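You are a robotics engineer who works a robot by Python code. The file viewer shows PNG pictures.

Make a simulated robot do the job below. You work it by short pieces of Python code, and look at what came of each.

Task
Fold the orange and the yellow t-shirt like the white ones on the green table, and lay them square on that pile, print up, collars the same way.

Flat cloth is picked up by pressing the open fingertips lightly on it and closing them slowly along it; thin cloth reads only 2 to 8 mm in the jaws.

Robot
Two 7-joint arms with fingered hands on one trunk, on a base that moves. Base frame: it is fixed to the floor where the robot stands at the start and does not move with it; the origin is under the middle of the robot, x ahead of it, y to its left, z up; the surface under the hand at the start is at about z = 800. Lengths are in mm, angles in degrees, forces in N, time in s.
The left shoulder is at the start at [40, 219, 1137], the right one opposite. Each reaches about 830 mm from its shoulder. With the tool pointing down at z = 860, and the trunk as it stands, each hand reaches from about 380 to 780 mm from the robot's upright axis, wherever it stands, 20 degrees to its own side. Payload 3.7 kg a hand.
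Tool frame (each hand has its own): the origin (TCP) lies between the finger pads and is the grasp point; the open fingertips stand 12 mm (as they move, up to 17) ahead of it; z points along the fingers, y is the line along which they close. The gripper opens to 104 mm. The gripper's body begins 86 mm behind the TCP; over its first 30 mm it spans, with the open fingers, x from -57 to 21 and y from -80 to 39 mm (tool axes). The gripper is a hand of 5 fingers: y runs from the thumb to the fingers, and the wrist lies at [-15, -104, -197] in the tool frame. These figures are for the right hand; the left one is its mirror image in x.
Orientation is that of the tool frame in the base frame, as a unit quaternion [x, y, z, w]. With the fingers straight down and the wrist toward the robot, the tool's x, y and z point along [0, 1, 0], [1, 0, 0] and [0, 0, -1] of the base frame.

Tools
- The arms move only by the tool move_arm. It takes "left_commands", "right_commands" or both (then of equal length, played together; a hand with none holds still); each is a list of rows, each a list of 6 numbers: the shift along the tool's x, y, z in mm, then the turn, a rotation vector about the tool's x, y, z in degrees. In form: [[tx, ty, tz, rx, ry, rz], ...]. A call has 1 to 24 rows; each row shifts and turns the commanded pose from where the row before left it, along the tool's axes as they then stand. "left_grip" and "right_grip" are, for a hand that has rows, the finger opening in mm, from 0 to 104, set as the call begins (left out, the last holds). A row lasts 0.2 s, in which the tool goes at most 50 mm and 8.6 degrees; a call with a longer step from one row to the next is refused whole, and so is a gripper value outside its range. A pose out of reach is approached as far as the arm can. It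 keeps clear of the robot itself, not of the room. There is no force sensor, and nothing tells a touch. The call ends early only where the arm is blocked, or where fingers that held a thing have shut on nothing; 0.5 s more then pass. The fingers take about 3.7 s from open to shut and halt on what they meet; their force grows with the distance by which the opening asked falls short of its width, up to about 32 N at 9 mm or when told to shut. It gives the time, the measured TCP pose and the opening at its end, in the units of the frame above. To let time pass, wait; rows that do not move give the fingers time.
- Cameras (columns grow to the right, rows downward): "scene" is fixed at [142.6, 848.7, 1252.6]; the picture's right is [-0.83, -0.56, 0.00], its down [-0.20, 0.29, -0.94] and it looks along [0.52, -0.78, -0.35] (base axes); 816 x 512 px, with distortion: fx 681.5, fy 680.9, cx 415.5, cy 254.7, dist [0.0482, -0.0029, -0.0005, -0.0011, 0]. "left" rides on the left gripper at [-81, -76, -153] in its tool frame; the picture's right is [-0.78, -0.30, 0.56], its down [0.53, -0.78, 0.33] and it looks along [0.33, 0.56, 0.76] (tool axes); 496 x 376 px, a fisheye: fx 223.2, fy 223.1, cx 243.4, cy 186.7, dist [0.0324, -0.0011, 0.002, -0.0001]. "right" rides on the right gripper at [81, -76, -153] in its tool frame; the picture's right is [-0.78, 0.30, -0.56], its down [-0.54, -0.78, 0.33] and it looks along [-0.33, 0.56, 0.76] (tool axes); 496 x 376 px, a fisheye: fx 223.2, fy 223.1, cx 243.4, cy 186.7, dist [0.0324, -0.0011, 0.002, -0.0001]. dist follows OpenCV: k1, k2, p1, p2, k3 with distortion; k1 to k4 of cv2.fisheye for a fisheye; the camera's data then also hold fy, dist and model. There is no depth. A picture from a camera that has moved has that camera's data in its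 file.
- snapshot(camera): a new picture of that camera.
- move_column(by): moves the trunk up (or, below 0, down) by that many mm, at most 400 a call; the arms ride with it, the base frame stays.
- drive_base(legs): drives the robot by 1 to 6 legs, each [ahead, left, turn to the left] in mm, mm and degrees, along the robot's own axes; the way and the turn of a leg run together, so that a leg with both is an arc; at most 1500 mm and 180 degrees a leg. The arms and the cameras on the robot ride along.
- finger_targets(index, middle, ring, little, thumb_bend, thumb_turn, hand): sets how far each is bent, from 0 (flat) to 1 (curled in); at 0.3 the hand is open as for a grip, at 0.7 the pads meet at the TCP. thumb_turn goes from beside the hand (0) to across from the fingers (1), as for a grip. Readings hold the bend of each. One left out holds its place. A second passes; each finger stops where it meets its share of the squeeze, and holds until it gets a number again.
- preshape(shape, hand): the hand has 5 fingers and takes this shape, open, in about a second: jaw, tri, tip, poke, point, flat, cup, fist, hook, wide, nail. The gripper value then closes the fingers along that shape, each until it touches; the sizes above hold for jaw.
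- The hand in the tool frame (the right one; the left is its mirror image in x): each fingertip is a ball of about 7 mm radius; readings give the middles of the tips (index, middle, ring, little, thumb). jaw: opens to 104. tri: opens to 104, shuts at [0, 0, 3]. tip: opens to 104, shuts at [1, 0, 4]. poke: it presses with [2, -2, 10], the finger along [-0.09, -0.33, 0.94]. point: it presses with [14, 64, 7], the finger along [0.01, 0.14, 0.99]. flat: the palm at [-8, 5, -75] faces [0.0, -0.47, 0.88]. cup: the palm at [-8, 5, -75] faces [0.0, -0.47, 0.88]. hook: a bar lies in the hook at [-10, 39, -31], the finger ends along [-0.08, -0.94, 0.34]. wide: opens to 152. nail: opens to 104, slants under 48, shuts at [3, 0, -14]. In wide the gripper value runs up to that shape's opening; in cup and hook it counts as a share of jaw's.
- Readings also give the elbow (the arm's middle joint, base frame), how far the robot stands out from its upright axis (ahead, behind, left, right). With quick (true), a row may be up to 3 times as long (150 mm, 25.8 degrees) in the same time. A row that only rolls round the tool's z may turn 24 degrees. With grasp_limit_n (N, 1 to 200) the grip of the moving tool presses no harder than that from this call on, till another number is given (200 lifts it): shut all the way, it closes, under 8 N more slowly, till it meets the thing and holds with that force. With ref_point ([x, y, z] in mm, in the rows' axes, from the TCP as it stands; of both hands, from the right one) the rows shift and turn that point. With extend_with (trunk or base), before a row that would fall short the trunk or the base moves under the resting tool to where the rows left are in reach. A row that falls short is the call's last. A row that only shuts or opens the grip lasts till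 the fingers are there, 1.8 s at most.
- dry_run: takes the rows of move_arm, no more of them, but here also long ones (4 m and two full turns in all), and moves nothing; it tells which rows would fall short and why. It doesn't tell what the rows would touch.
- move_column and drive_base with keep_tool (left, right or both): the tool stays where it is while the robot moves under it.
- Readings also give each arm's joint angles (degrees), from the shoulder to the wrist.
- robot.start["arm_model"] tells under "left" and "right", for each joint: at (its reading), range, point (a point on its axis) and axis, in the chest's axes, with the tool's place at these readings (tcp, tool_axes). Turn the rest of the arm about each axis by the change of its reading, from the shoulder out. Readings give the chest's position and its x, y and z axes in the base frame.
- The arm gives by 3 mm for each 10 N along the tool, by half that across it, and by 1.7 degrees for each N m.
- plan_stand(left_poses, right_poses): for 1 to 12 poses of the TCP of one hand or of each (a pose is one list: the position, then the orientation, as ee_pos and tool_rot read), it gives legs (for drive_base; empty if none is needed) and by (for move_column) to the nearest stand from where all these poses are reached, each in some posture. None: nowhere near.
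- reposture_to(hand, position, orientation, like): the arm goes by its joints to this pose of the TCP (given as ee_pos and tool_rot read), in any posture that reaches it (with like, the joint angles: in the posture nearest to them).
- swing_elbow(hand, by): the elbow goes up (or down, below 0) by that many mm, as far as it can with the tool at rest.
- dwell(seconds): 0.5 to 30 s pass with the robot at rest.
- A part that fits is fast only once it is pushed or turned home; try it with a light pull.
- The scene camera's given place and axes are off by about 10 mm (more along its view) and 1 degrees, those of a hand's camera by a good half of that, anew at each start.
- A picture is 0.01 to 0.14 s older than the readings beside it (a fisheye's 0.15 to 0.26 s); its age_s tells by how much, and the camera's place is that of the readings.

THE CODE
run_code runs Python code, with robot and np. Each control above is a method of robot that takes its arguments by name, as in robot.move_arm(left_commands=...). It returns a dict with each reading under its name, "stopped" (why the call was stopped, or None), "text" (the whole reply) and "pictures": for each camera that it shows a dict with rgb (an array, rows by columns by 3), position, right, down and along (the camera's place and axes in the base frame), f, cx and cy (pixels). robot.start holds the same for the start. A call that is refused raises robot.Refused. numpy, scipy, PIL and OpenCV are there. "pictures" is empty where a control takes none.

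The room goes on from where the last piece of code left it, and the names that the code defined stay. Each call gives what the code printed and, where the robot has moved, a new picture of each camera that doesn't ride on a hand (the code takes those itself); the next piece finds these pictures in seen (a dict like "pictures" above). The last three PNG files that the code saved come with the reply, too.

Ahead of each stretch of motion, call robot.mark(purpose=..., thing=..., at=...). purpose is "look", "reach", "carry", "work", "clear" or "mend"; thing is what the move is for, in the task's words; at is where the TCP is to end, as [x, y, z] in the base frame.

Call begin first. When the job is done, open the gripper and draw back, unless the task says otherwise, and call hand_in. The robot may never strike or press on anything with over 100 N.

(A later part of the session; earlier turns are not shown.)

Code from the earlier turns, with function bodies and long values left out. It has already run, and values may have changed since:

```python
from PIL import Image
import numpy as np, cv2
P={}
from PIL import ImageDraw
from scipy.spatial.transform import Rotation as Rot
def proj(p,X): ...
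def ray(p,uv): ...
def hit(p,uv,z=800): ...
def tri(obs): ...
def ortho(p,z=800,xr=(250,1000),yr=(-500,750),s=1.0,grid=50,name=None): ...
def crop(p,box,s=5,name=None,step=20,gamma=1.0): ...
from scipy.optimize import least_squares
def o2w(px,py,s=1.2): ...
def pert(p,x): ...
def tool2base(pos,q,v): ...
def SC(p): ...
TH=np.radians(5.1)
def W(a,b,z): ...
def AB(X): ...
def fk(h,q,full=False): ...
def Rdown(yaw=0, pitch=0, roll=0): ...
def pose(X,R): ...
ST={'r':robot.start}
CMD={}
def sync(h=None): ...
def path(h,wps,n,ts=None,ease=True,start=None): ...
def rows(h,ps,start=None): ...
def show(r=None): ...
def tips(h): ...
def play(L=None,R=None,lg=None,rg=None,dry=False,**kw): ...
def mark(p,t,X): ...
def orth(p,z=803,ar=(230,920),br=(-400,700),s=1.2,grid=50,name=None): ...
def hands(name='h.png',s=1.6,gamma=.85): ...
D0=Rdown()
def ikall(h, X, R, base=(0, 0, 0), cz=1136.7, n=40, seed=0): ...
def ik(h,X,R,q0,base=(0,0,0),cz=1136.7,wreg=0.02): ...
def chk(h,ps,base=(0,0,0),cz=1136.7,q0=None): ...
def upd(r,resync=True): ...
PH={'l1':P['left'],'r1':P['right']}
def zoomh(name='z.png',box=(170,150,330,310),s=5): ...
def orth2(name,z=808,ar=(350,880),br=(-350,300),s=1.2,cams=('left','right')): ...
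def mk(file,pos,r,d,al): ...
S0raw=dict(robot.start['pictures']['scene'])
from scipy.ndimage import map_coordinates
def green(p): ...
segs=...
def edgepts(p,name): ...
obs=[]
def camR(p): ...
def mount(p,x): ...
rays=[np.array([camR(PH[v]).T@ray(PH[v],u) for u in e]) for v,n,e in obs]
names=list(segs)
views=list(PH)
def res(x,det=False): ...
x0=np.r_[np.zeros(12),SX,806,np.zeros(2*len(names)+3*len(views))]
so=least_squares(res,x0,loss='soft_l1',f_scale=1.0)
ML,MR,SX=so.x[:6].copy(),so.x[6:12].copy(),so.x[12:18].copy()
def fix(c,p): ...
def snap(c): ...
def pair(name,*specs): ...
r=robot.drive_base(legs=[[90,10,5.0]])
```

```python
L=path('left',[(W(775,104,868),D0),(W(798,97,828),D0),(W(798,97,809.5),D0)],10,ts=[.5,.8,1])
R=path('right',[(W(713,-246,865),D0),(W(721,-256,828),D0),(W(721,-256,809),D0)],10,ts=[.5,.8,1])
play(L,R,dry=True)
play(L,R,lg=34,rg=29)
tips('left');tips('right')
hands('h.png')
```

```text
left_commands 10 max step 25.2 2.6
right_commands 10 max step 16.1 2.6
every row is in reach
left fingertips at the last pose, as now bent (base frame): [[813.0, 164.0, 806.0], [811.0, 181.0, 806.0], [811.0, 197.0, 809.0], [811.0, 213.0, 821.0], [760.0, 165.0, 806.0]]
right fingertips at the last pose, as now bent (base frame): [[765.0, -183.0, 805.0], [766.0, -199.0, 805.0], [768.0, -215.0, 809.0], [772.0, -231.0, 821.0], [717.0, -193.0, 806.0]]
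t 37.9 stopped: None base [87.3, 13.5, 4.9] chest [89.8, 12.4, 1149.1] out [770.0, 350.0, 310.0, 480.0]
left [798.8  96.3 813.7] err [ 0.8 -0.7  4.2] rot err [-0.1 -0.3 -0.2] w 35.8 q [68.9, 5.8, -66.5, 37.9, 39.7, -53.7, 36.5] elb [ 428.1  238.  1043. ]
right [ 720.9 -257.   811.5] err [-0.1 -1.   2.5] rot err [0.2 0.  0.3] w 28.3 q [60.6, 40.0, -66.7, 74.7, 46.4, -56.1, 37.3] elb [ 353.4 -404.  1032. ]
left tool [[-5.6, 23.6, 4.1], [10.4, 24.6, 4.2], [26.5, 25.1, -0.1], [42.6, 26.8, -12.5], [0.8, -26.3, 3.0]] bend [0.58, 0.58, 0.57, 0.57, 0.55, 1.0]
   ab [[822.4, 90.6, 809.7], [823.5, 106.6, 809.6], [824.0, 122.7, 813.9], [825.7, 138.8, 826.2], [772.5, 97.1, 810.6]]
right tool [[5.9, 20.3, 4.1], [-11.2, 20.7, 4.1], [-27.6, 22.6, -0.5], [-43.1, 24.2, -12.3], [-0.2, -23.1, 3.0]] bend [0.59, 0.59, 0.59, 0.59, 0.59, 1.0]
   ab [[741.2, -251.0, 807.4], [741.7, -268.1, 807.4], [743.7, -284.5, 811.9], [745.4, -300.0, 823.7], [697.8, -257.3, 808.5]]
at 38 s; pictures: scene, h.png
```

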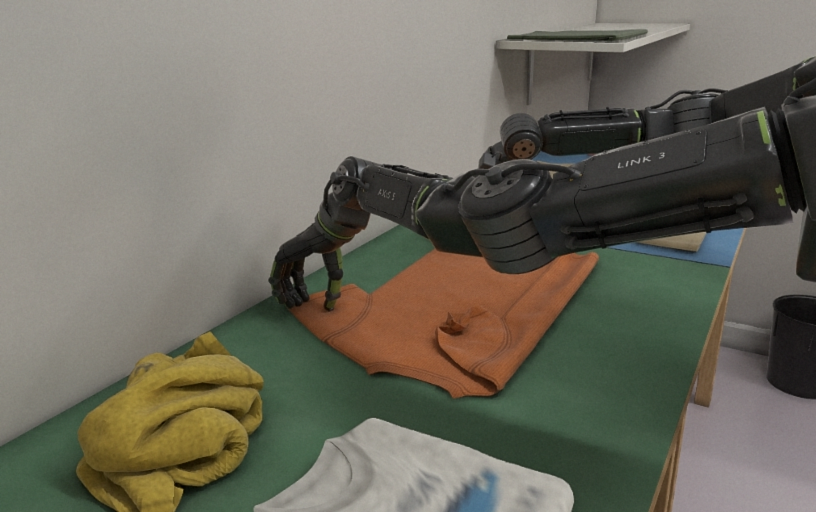

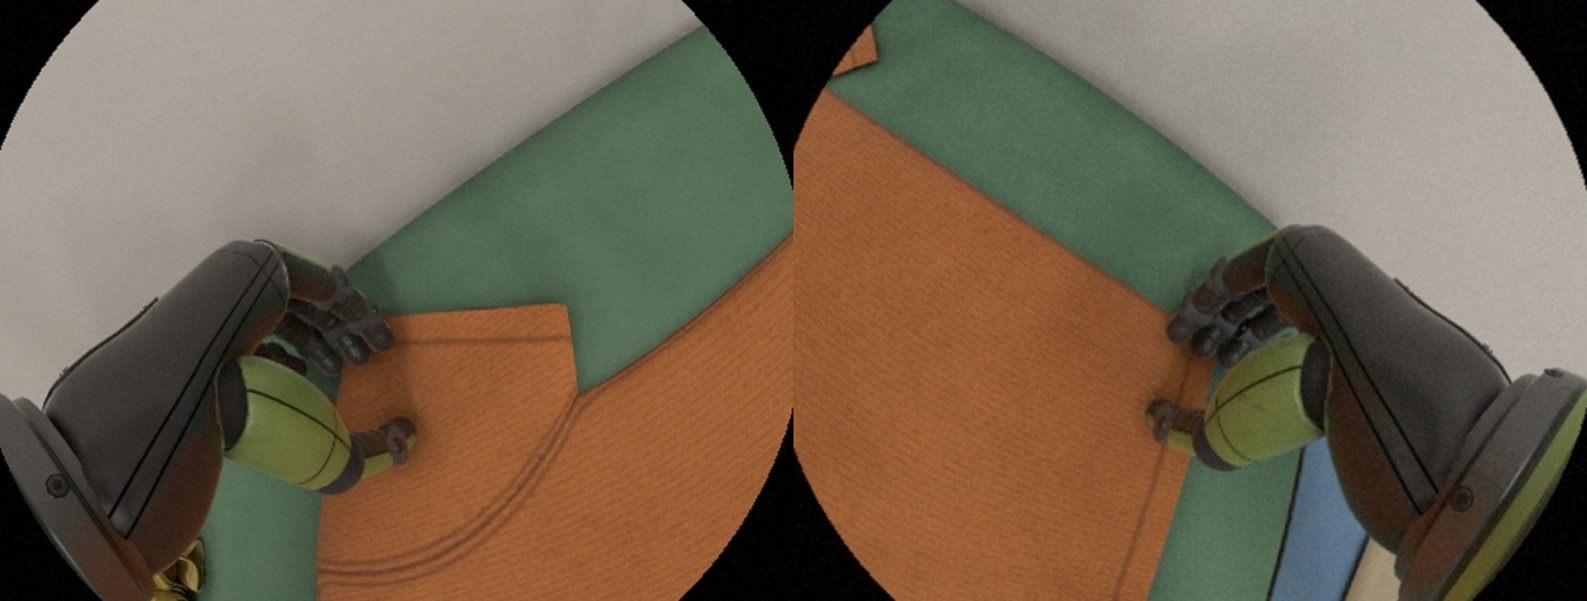

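```python
mark('work','orange t-shirt, fold the far side in',W(545,95,840))
L=path('left',[(W(782,97,809.5),D0)],6,ease=False);L+=[L[-1]]*2
R=path('right',[(W(718,-256,807.5),D0),(W(708,-256,807.5),D0)],5,ts=[.2,1],ease=False);R+=[R[-1]]*3
play(L,R,lg=0,rg=0,grasp_limit_n=10)
tips('left');tips('right')
zoomh()
def pinched(h):
    t=np.array(ST['r'][h+'_fingertips']);return t[0,1]-t[4,1],t[1,1]-t[4,1]
print(pinched('left'),pinched('right'))
if min(pinched('left')+pinched('right'))>9:
    L=path('left',[(W(772,97,842),Rdown(0,3)),(W(735,96,885),Rdown(0,12)),(W(665,95,910),Rdown(0,25))],9)
    R=path('right',[(W(705,-256,822),Rdown(0,3)),(W(692,-256,838),Rdown(0,14)),(W(668,-256,846),Rdown(0,27))],9)
    play(L,R)
hands('h.png')
```

```text
t 40.0 stopped: None base [87.3, 13.5, 4.9] chest [89.6, 12.6, 1149.0] out [740.0, 350.0, 330.0, 490.0]
left [783.   95.7 814.6] err [ 1.  -1.3  5.1] rot err [-0.1 -0.5 -0.2] w 0.0 q [67.0, 9.8, -67.0, 47.4, 37.6, -57.3, 40.9] elb [ 422.7  259.4 1033.9]
right [ 708.7 -255.7  812. ] err [0.7 0.3 4.5] rot err [ 0.2 -0.1  0.3] w 0.0 q [59.5, 41.9, -66.5, 78.6, 45.5, -56.9, 39.3] elb [ 345.7 -412.3 1031.1]
left tool [[-6.8, 4.2, 4.9], [10.7, 2.8, 3.9], [27.4, 0.3, 0.0], [42.4, 2.3, -11.4], [0.7, -9.5, 3.9]] bend [0.68, 0.71, 0.72, 0.71, 0.7, 1.0]
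   ab [[787.2, 88.8, 809.8], [785.9, 106.4, 810.7], [783.4, 123.1, 814.5], [785.3, 138.1, 825.9], [773.5, 96.4, 810.6]]
right tool [[5.0, 3.8, 3.7], [-10.8, 2.4, 4.0], [-26.9, -0.9, 1.4], [-42.5, 2.3, -12.0], [-0.8, -9.4, 3.7]] bend [0.68, 0.71, 0.72, 0.72, 0.7, 1.0]
   ab [[712.5, -250.7, 808.3], [711.1, -266.5, 808.0], [707.9, -282.6, 810.5], [711.2, -298.2, 823.8], [699.3, -256.5, 808.3]]
(np.float64(13.7), np.float64(12.3)) (np.float64(13.2), np.float64(11.8))
t 43.0 stopped: None base [87.3, 13.5, 4.9] chest [90.5, 12.8, 1148.5] out [610.0, 350.0, 440.0, 540.0]
left [665.   94.8 909.2] err [-0.  -0.2 -0.8] rot err [-0.2  0.1  0.3] w 0.0 q [58.7, 32.4, -71.5, 108.9, 6.8, -77.2, 73.1] elb [ 370.1  377.5 1009.8]
right [ 668.8 -256.4  845.9] err [ 0.8 -0.4 -0.1] rot err [-0.2  0.1 -0.1] w 0.0 q [41.6, 54.8, -60.5, 106.0, 3.1, -48.3, 71.2] elb [ 265.9 -463.6 1009. ]
at 43 s; pictures: scene, z.png, h.png
```

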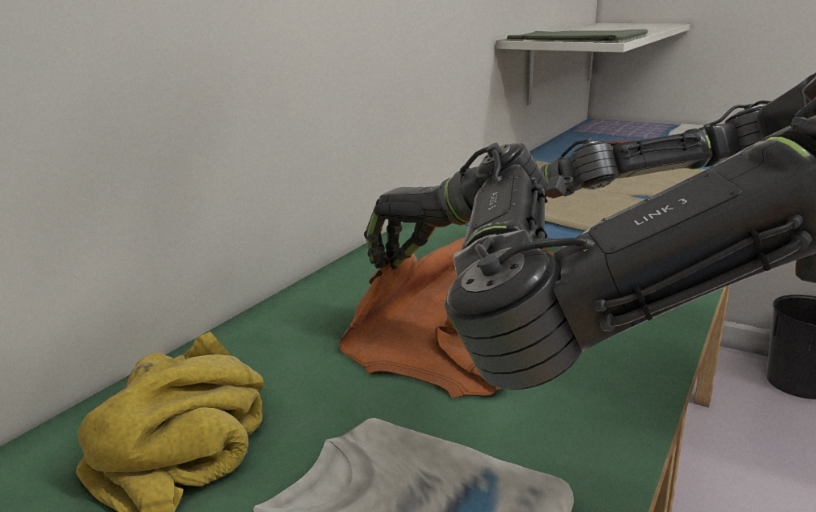

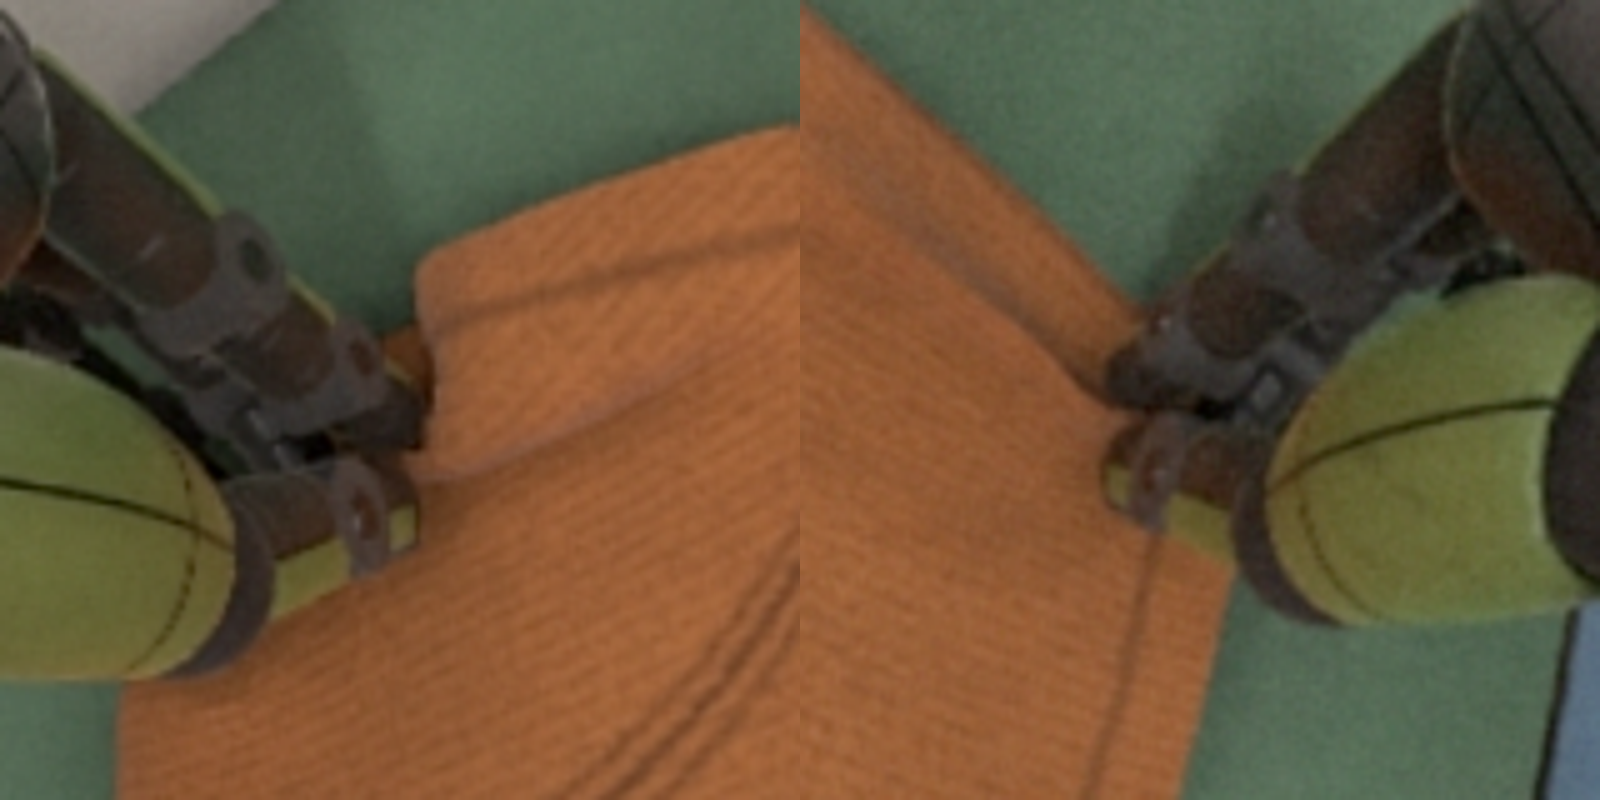

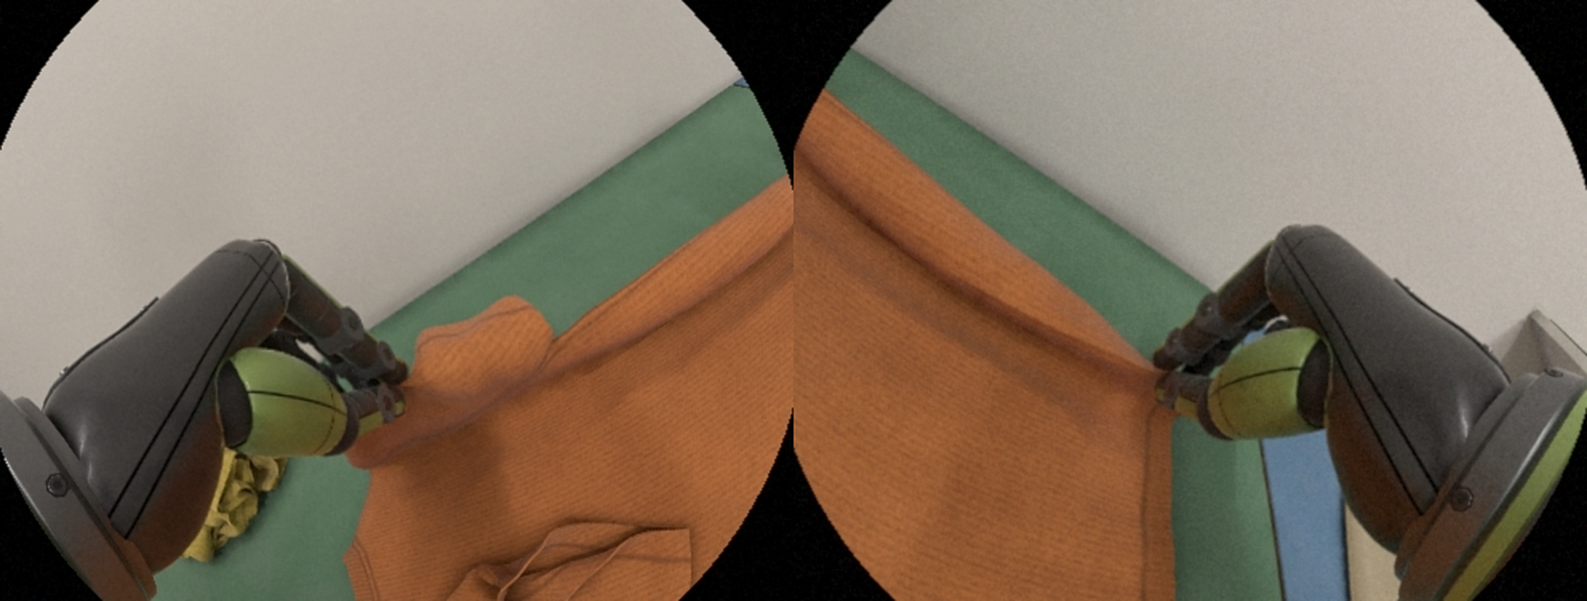

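```python
L=path('left',[(W(590,95,893),Rdown(0,32)),(W(524,95,846),Rdown(0,36))],8)
R=path('right',[(W(645,-256,843),Rdown(0,36)),(W(621,-256,832),Rdown(0,42))],8)
play(L,R)
hands('h.png')
snap('scene')
orth2('a.png',z=812,ar=(400,750),cams=('left','right'))
orth(P['scene'],z=808,name='b.png')
```

```text
t 45.2 stopped: None base [87.3, 13.5, 4.9] chest [89.2, 12.5, 1148.4] out [560.0, 350.0, 460.0, 550.0]
left [523.4  94.3 845.5] err [-0.6 -0.7 -0.5] rot err [-0.1  0.3  0.1] w 0.0 q [40.0, 37.7, -86.2, 128.2, -30.4, -89.0, 87.3] elb [300. 402. 948.]
right [ 622.1 -255.9  832.3] err [1.1 0.1 0.3] rot err [ 0.2 -0.   0.1] w 0.0 q [22.0, 56.9, -54.6, 112.0, -35.2, -46.6, 95.4] elb [ 209.  -470.3  979.9]
at 45 s; pictures: scene, h.png, a.png, b.png
```

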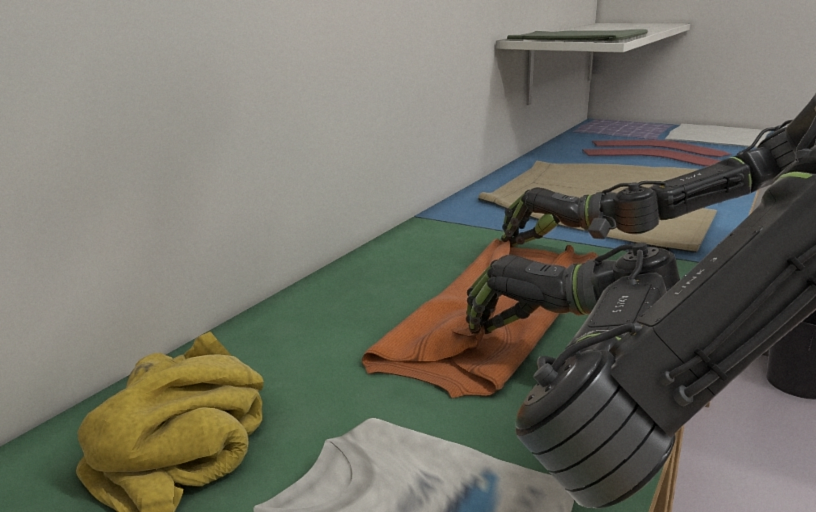

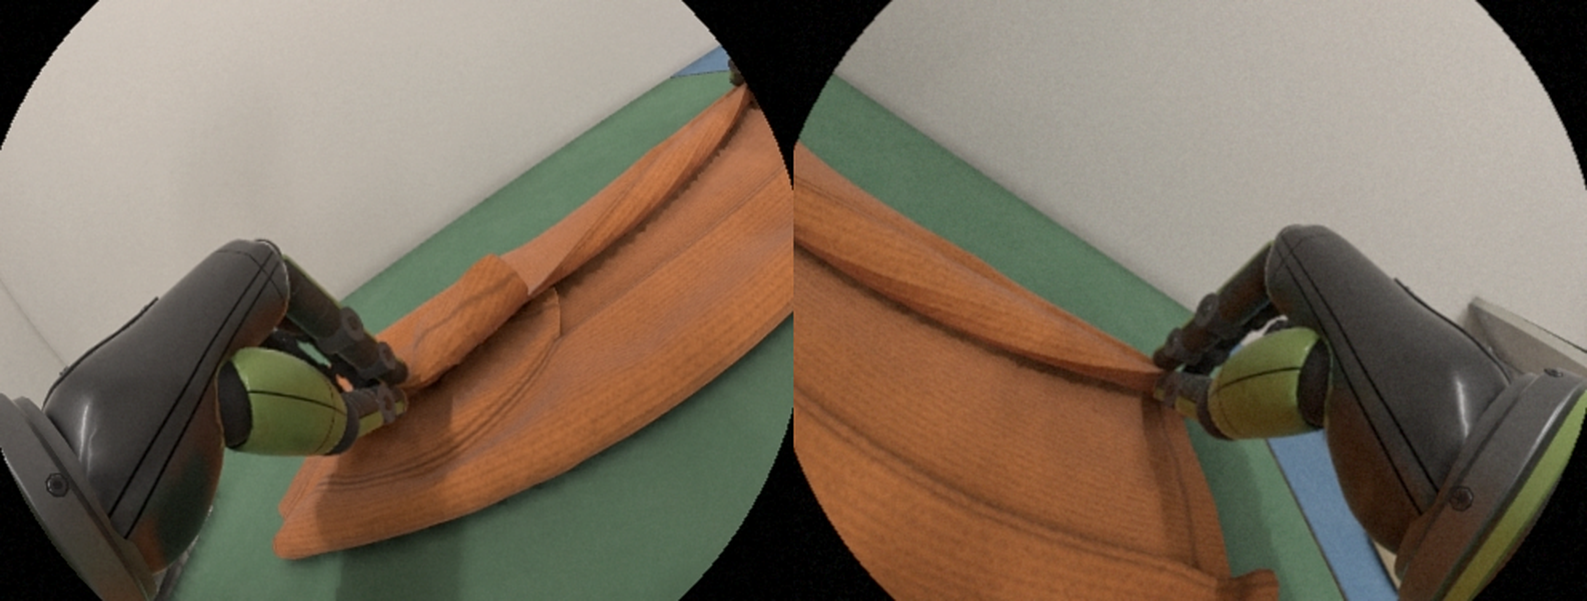

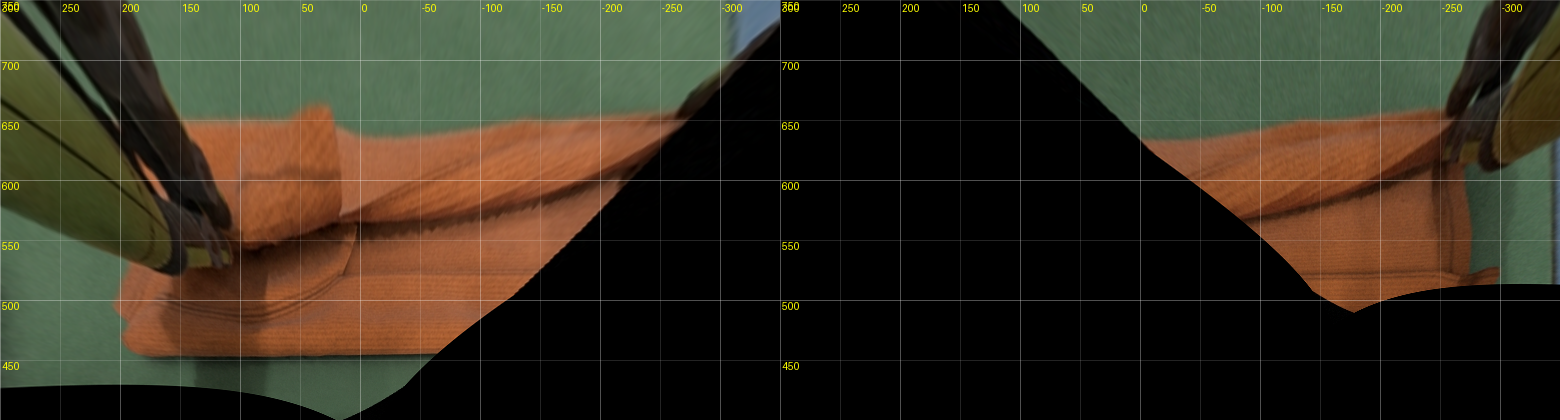

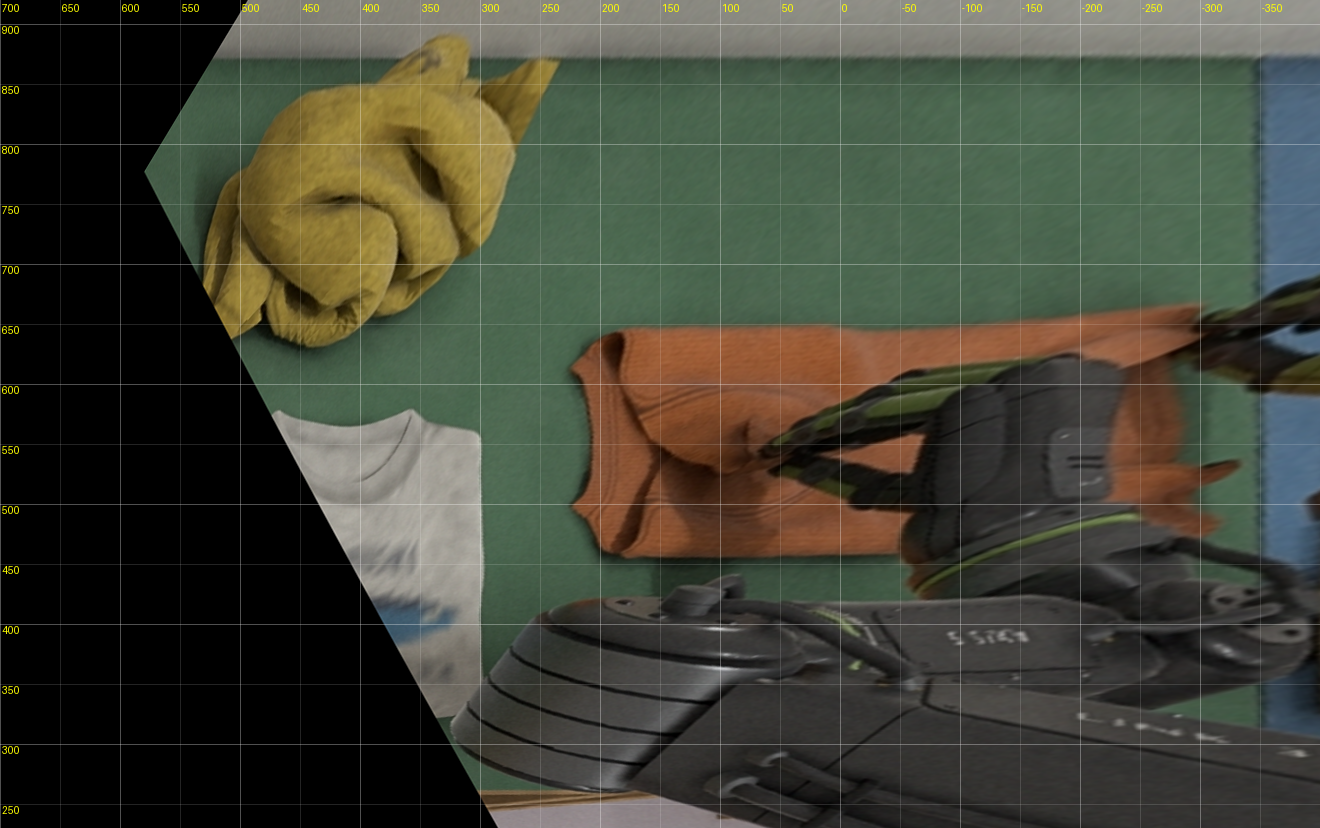

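```python
L=path('left',[(W(546,95,838),Rdown(0,36))],4)
R=path('right',[(W(622,-256,828),Rdown(0,42))],4)
play(L,R)
orth(snap('scene'),z=808,name='a.png',ar=(400,750),br=(-350,300),s=1.6)
mark('clear','orange t-shirt, far flap',W(500,80,930))
L=[CMD['left']]*3+path('left',[(W(525,95,853),Rdown(0,32)),(W(500,70,935),Rdown(-15,5))],9)
R=[CMD['right']]*3+path('right',[(W(600,-256,845),Rdown(0,38)),(W(600,-265,925),Rdown(15,8))],9)
play(L,R,lg=36,rg=34)
hands('h.png')
snap('scene')
orth2('b.png',z=812,ar=(400,750),cams=('left','right'))
```

```text
t 46.4 stopped: None base [87.3, 13.5, 4.9] chest [89.3, 12.6, 1148.6] out [560.0, 350.0, 460.0, 550.0]
left [546.3  94.9 838. ] err [ 0.3 -0.1  0. ] rot err [-0.1 -0.1  0.1] w 0.0 q [41.8, 37.4, -86.0, 123.8, -28.8, -85.4, 89.1] elb [306.9 401.4 953. ]
right [ 622.7 -255.7  828.6] err [0.7 0.3 0.6] rot err [0.1 0.  0.1] w 0.0 q [21.8, 56.5, -54.7, 111.3, -35.9, -46.4, 95.8] elb [ 208.1 -469.4  978.1]
t 50.7 stopped: None base [87.3, 13.5, 4.9] chest [89.9, 12.5, 1148.2] out [570.0, 350.0, 460.0, 580.0]
left [500.1  69.8 935.4] err [ 0.1 -0.2  0.4] rot err [-0.5  0.1 -0.1] w 35.8 q [60.3, 35.4, -64.7, 133.5, 36.0, -95.9, 65.4] elb [ 367.4  393.1 1023. ]
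right [ 600.9 -265.5  925.7] err [ 0.9 -0.5  0.7] rot err [ 0.1  0.1 -0.1] w 32.2 q [58.9, 67.2, -60.4, 114.3, 55.7, -56.3, 35.0] elb [ 251.5 -499.3 1085. ]
at 51 s; pictures: scene, a.png, h.png, b.png
```

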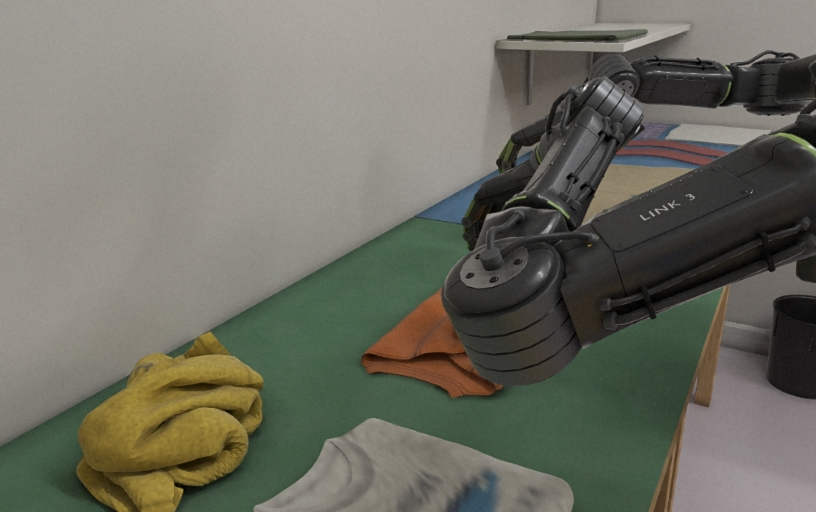

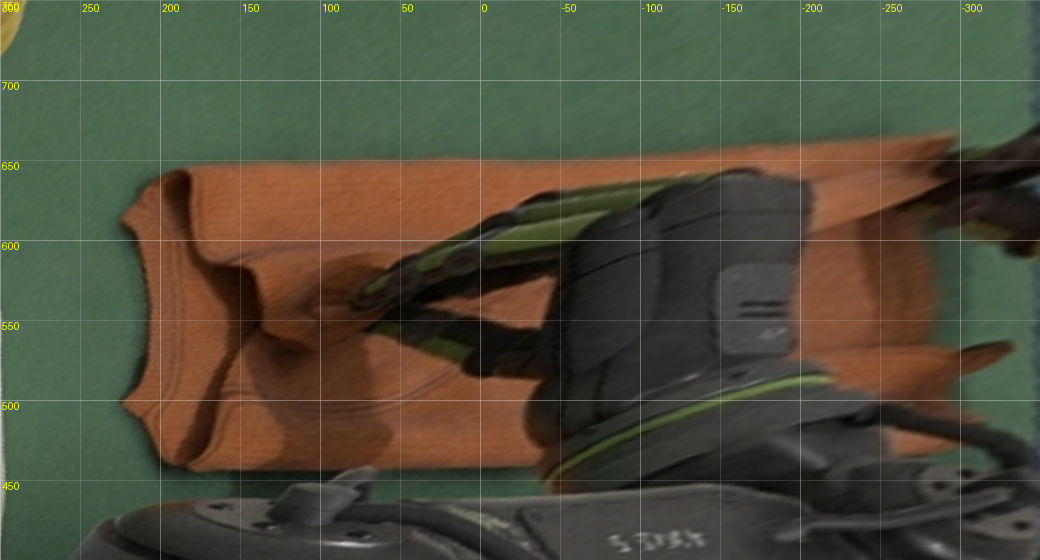

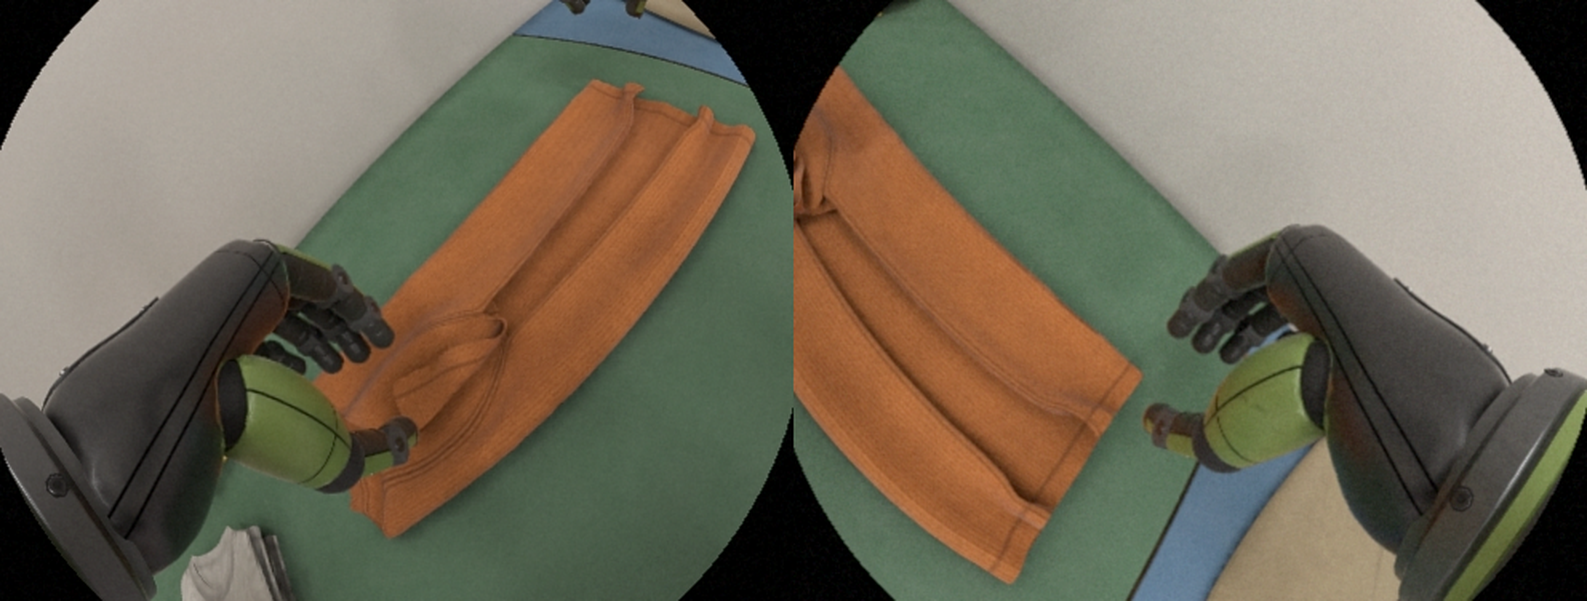

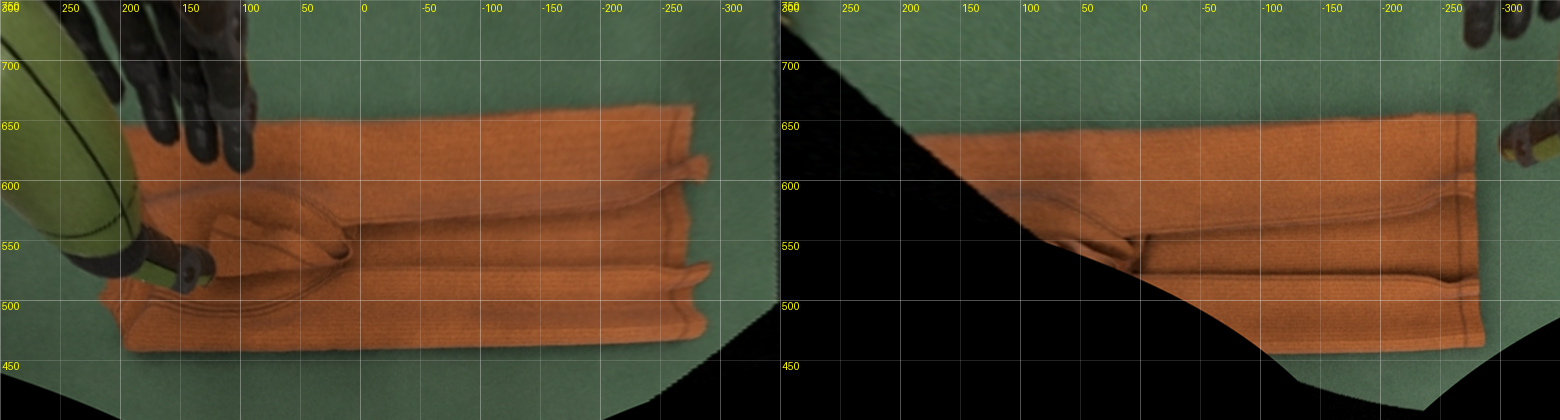

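```python
def Rh(yaw,pitch=0,roll=0):
    # yaw from the table's a axis; then pitch (fingers lean toward tool +y) and roll (fingers lean to the hand's left), in the yawed frame
    return Rdown(yaw,pitch,roll)
def base(): return tuple(ST['r']['robot x, y, heading'])
def baseAB(a,b,hd): X=W(a,b,0);return (X[0],X[1],hd+np.degrees(TH))
DL,DR=Rh(-90),Rh(90)
L=path('left',[(W(490,-120,915),Rh(-65)),(W(487,-252,850),DL)],16)
R=path('right',[(W(612,-262,900),Rh(65)),(W(622,-248,850),DR)],16)
play(L,R,dry=True)
L2=[L[-1],(W(487,-255,812),DL),(W(487,-200,910),Rh(-90,8)),(W(487,-110,965),Rh(-90,15))]
R2=[R[-1],(W(622,-248,812),DR),(W(622,-200,910),Rh(90,-8)),(W(622,-110,965),Rh(90,-15))]
play(L[::4]+L2,R[::4]+R2,dry=True)
ql=chk('left',L2,base(),1149);qr=chk('right',R2,base(),1149)
for bb in (176,200):
    B=baseAB(88,bb,0)
    chk('left',[(W(480,175,845),Rh(-90,35))],B,1149,ql);chk('right',[(W(615,175,845),Rh(90,-30)),(W(615,175,845),Rh(90,-15))],B,1149,qr)
```

```text
left_commands 16 max step 32.8 5.2
right_commands 16 max step 13.1 5.2
every row is in reach
left fingertips at the last pose, as now bent (base frame): [[504.0, -233.0, 846.0], [521.0, -232.0, 846.0], [537.0, -231.0, 850.0], [553.0, -232.0, 863.0], [505.0, -182.0, 847.0]]
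right fingertips at the last pose, as now bent (base frame): [[634.0, -168.0, 846.0], [651.0, -167.0, 846.0], [667.0, -164.0, 850.0], [683.0, -161.0, 862.0], [645.0, -216.0, 847.0]]
left_commands 8 max step 112.4 20.9
right_commands 8 max step 109.1 20.9
every row is in reach
left fingertips at the last pose, as now bent (base frame): [[491.0, -92.0, 967.0], [508.0, -90.0, 967.0], [524.0, -89.0, 971.0], [540.0, -86.0, 985.0], [493.0, -42.0, 955.0]]
right fingertips at the last pose, as now bent (base frame): [[622.0, -32.0, 955.0], [639.0, -31.0, 955.0], [655.0, -27.0, 958.0], [670.0, -21.0, 969.0], [632.0, -79.0, 969.0]]
left [ 487. -252.  850.] [ 68. -13. -80.  65.  74. -58. -17.] err 0.0 elbow [ 411.  131. 1038.]
left [ 487. -255.  812.] [ 67. -14. -87.  60.  79. -51. -20.] err 0.0 elbow [ 408.  126. 1035.]
left [ 487. -200.  910.] [ 74.   2. -81.  84.  82. -52. -12.] err 0.0 elbow [ 434.  215. 1064.]
left [ 487. -110.  965.] [ 73.  20. -73. 102.  88. -53. -15.] err 0.0 elbow [ 421.  317. 1066.]
right [ 622. -248.  850.] [ 61.  41. -55.  64. 100. -84. -76.] err 0.0 elbow [ 350. -412. 1039.]
right [ 622. -248.  812.] [ 59.  40. -59.  61. 102. -79. -80.] err 0.0 elbow [ 350. -407. 1030.]
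right [ 622. -200.  910.] [ 75.  40. -69.  73. 101. -82. -60.] err 0.0 elbow [ 375. -404. 1089.]
right [ 622. -110.  965.] [ 88.  28. -80.  73. 101. -83. -46.] err 0.0 elbow [ 415. -348. 1142.]
left [480. 175. 845.] [ 33.  37. -50. 101. 109. -49. -67.] err 0.0 elbow [280. 574. 936.]
right [615. 175. 845.] [ 82.   3. -92.  56.  89. -78. -37.] err 0.0 elbow [ 442.  -39. 1104.]
right [615. 175. 845.] [ 78.  13. -85.  65.  93. -69. -41.] err 0.0 elbow [ 435.  -93. 1084.]
left [480. 175. 845.] [ 35.  34. -54. 100. 107. -46. -64.] err 0.0 elbow [292. 586. 935.]
right [615. 175. 845.] [ 82.   7. -93.  60.  89. -78. -37.] err 0.0 elbow [ 442.  -39. 1105.]
right [615. 175. 845.] [ 77.  16. -85.  67.  93. -70. -42.] err 0.0 elbow [ 431.  -89. 1084.]
at 51 s; pictures: scene
```

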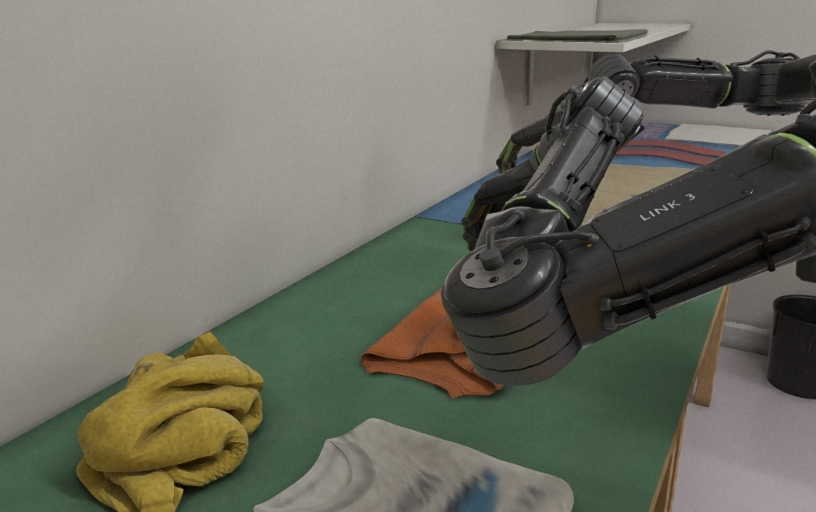

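```python
mark('reach','orange t-shirt, hem corners',W(487,-255,812))
play(L,R,lg=27,rg=27)
hands('h.png')
orth2('a.png',z=812,ar=(400,720),br=(-350,-100),s=3)
```

```text
t 54.4 stopped: None base [87.3, 13.5, 4.9] chest [91.4, 11.0, 1148.5] out [600.0, 350.0, 280.0, 500.0]
left [ 487.7 -252.3  850.1] err [ 0.7 -0.3  0.1] rot err [-0.1 -0.1  0.1] w 27.5 q [72.1, -12.2, -86.1, 66.3, 79.7, -53.5, -14.9] elb [ 420.8  137.1 1057. ]
right [ 622.8 -247.8  850.5] err [0.8 0.2 0.5] rot err [0.  0.  0.1] w 26.5 q [64.4, 43.6, -62.1, 65.8, 104.9, -80.3, -75.5] elb [ 350.1 -419.6 1052.9]
at 54 s; pictures: scene, h.png, a.png
```

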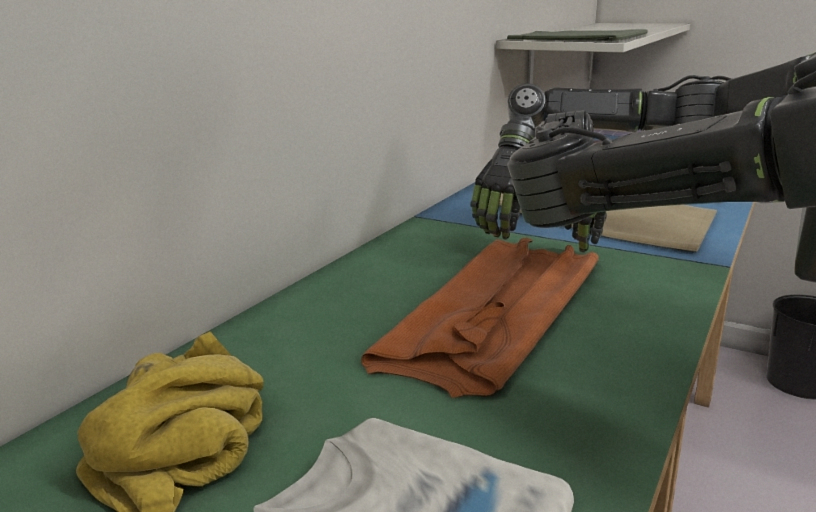

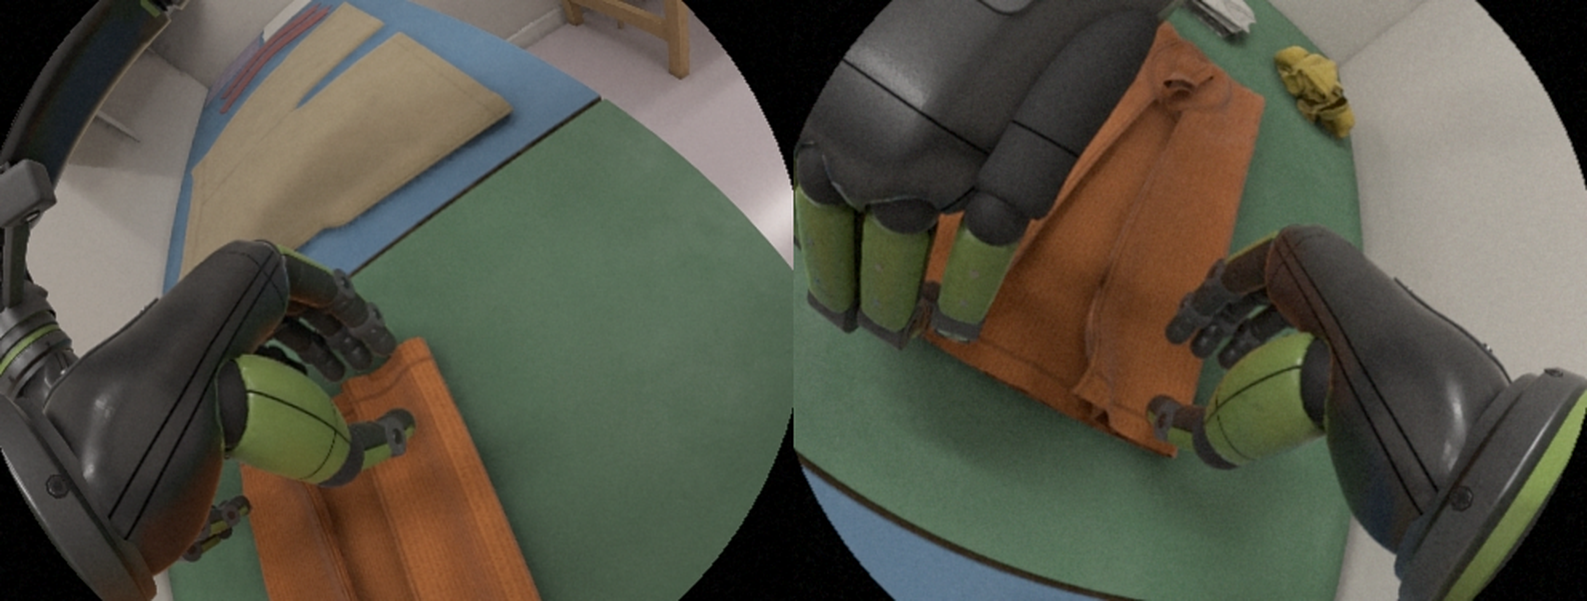

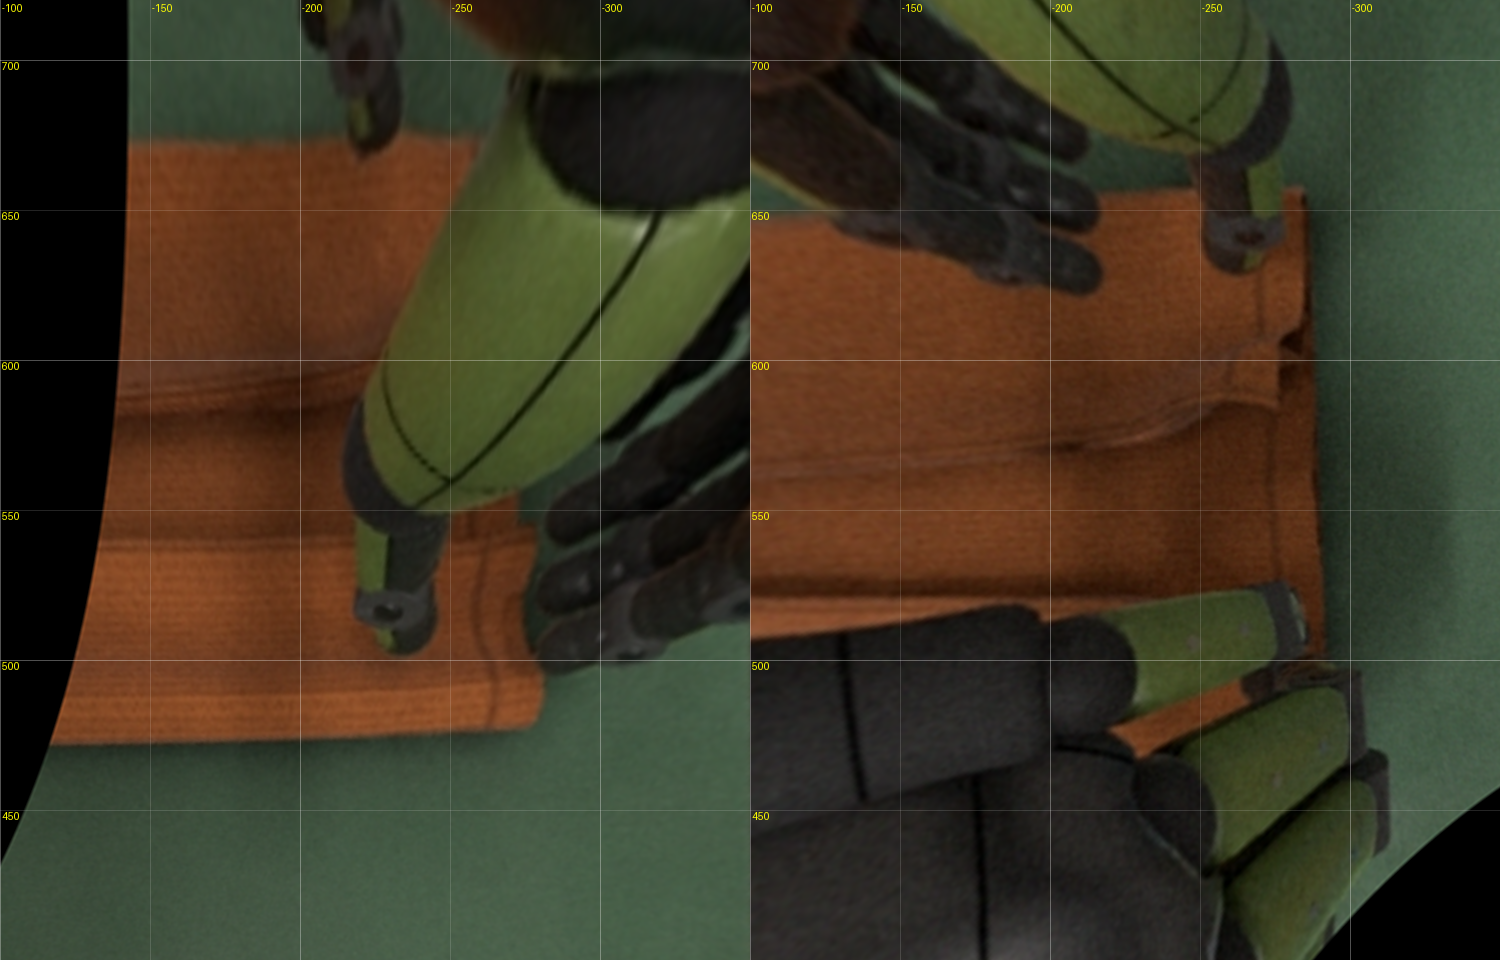

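```python
RAW={c:robot.snapshot(camera=c)['pictures'][c] for c in['left','right','scene']}
r=ST['r'];ims=[]
for c,box in [('left',(190,185,290,295)),('right',(206,185,306,295))]:
    I=crop(RAW[c],box,8,step=10,gamma=.6);D=ImageDraw.Draw(I)
    ft=tool2base(r[c+'_ee_pos'],r[c+'_tool_rot'],r[c+'_fingertips'])
    for p,col in[(RAW[c],'red'),(fix(c,RAW[c]),'cyan')]:
        uv=proj(p,ft)[0]
        for (u,v),X in zip(uv,ft):
            rad=7/np.linalg.norm(X-p['position'])*223*8;x=(u-box[0]+.5)*8;y=(v-box[1]+.5)*8;D.ellipse([x-rad,y-rad,x+rad,y+rad],outline=col)
    ims.append(I)
I=Image.new('RGB',(1600,880));I.paste(ims[0],(0,0));I.paste(ims[1],(800,0));I.save('a.png')
p=fix('scene',RAW['scene']);box=(450,190,630,290)
I=crop(p,box,8,step=10,gamma=.7);D=ImageDraw.Draw(I)
for c in['left','right']:
    ft=tool2base(r[c+'_ee_pos'],r[c+'_tool_rot'],r[c+'_fingertips']);uv=proj(p,ft)[0]
    for (u,v),X in zip(uv,ft):
        rad=7/np.linalg.norm(X-p['position'])*681*8;x=(u-box[0]+.5)*8;y=(v-box[1]+.5)*8;D.ellipse([x-rad,y-rad,x+rad,y+rad],outline='cyan' if c=='left' else 'red')
I.save('b.png')
orth(p,z=810,name='c.png',ar=(400,750),br=(-400,300),s=1.6)
```

```text
at 54 s; pictures: a.png, b.png, c.png
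```

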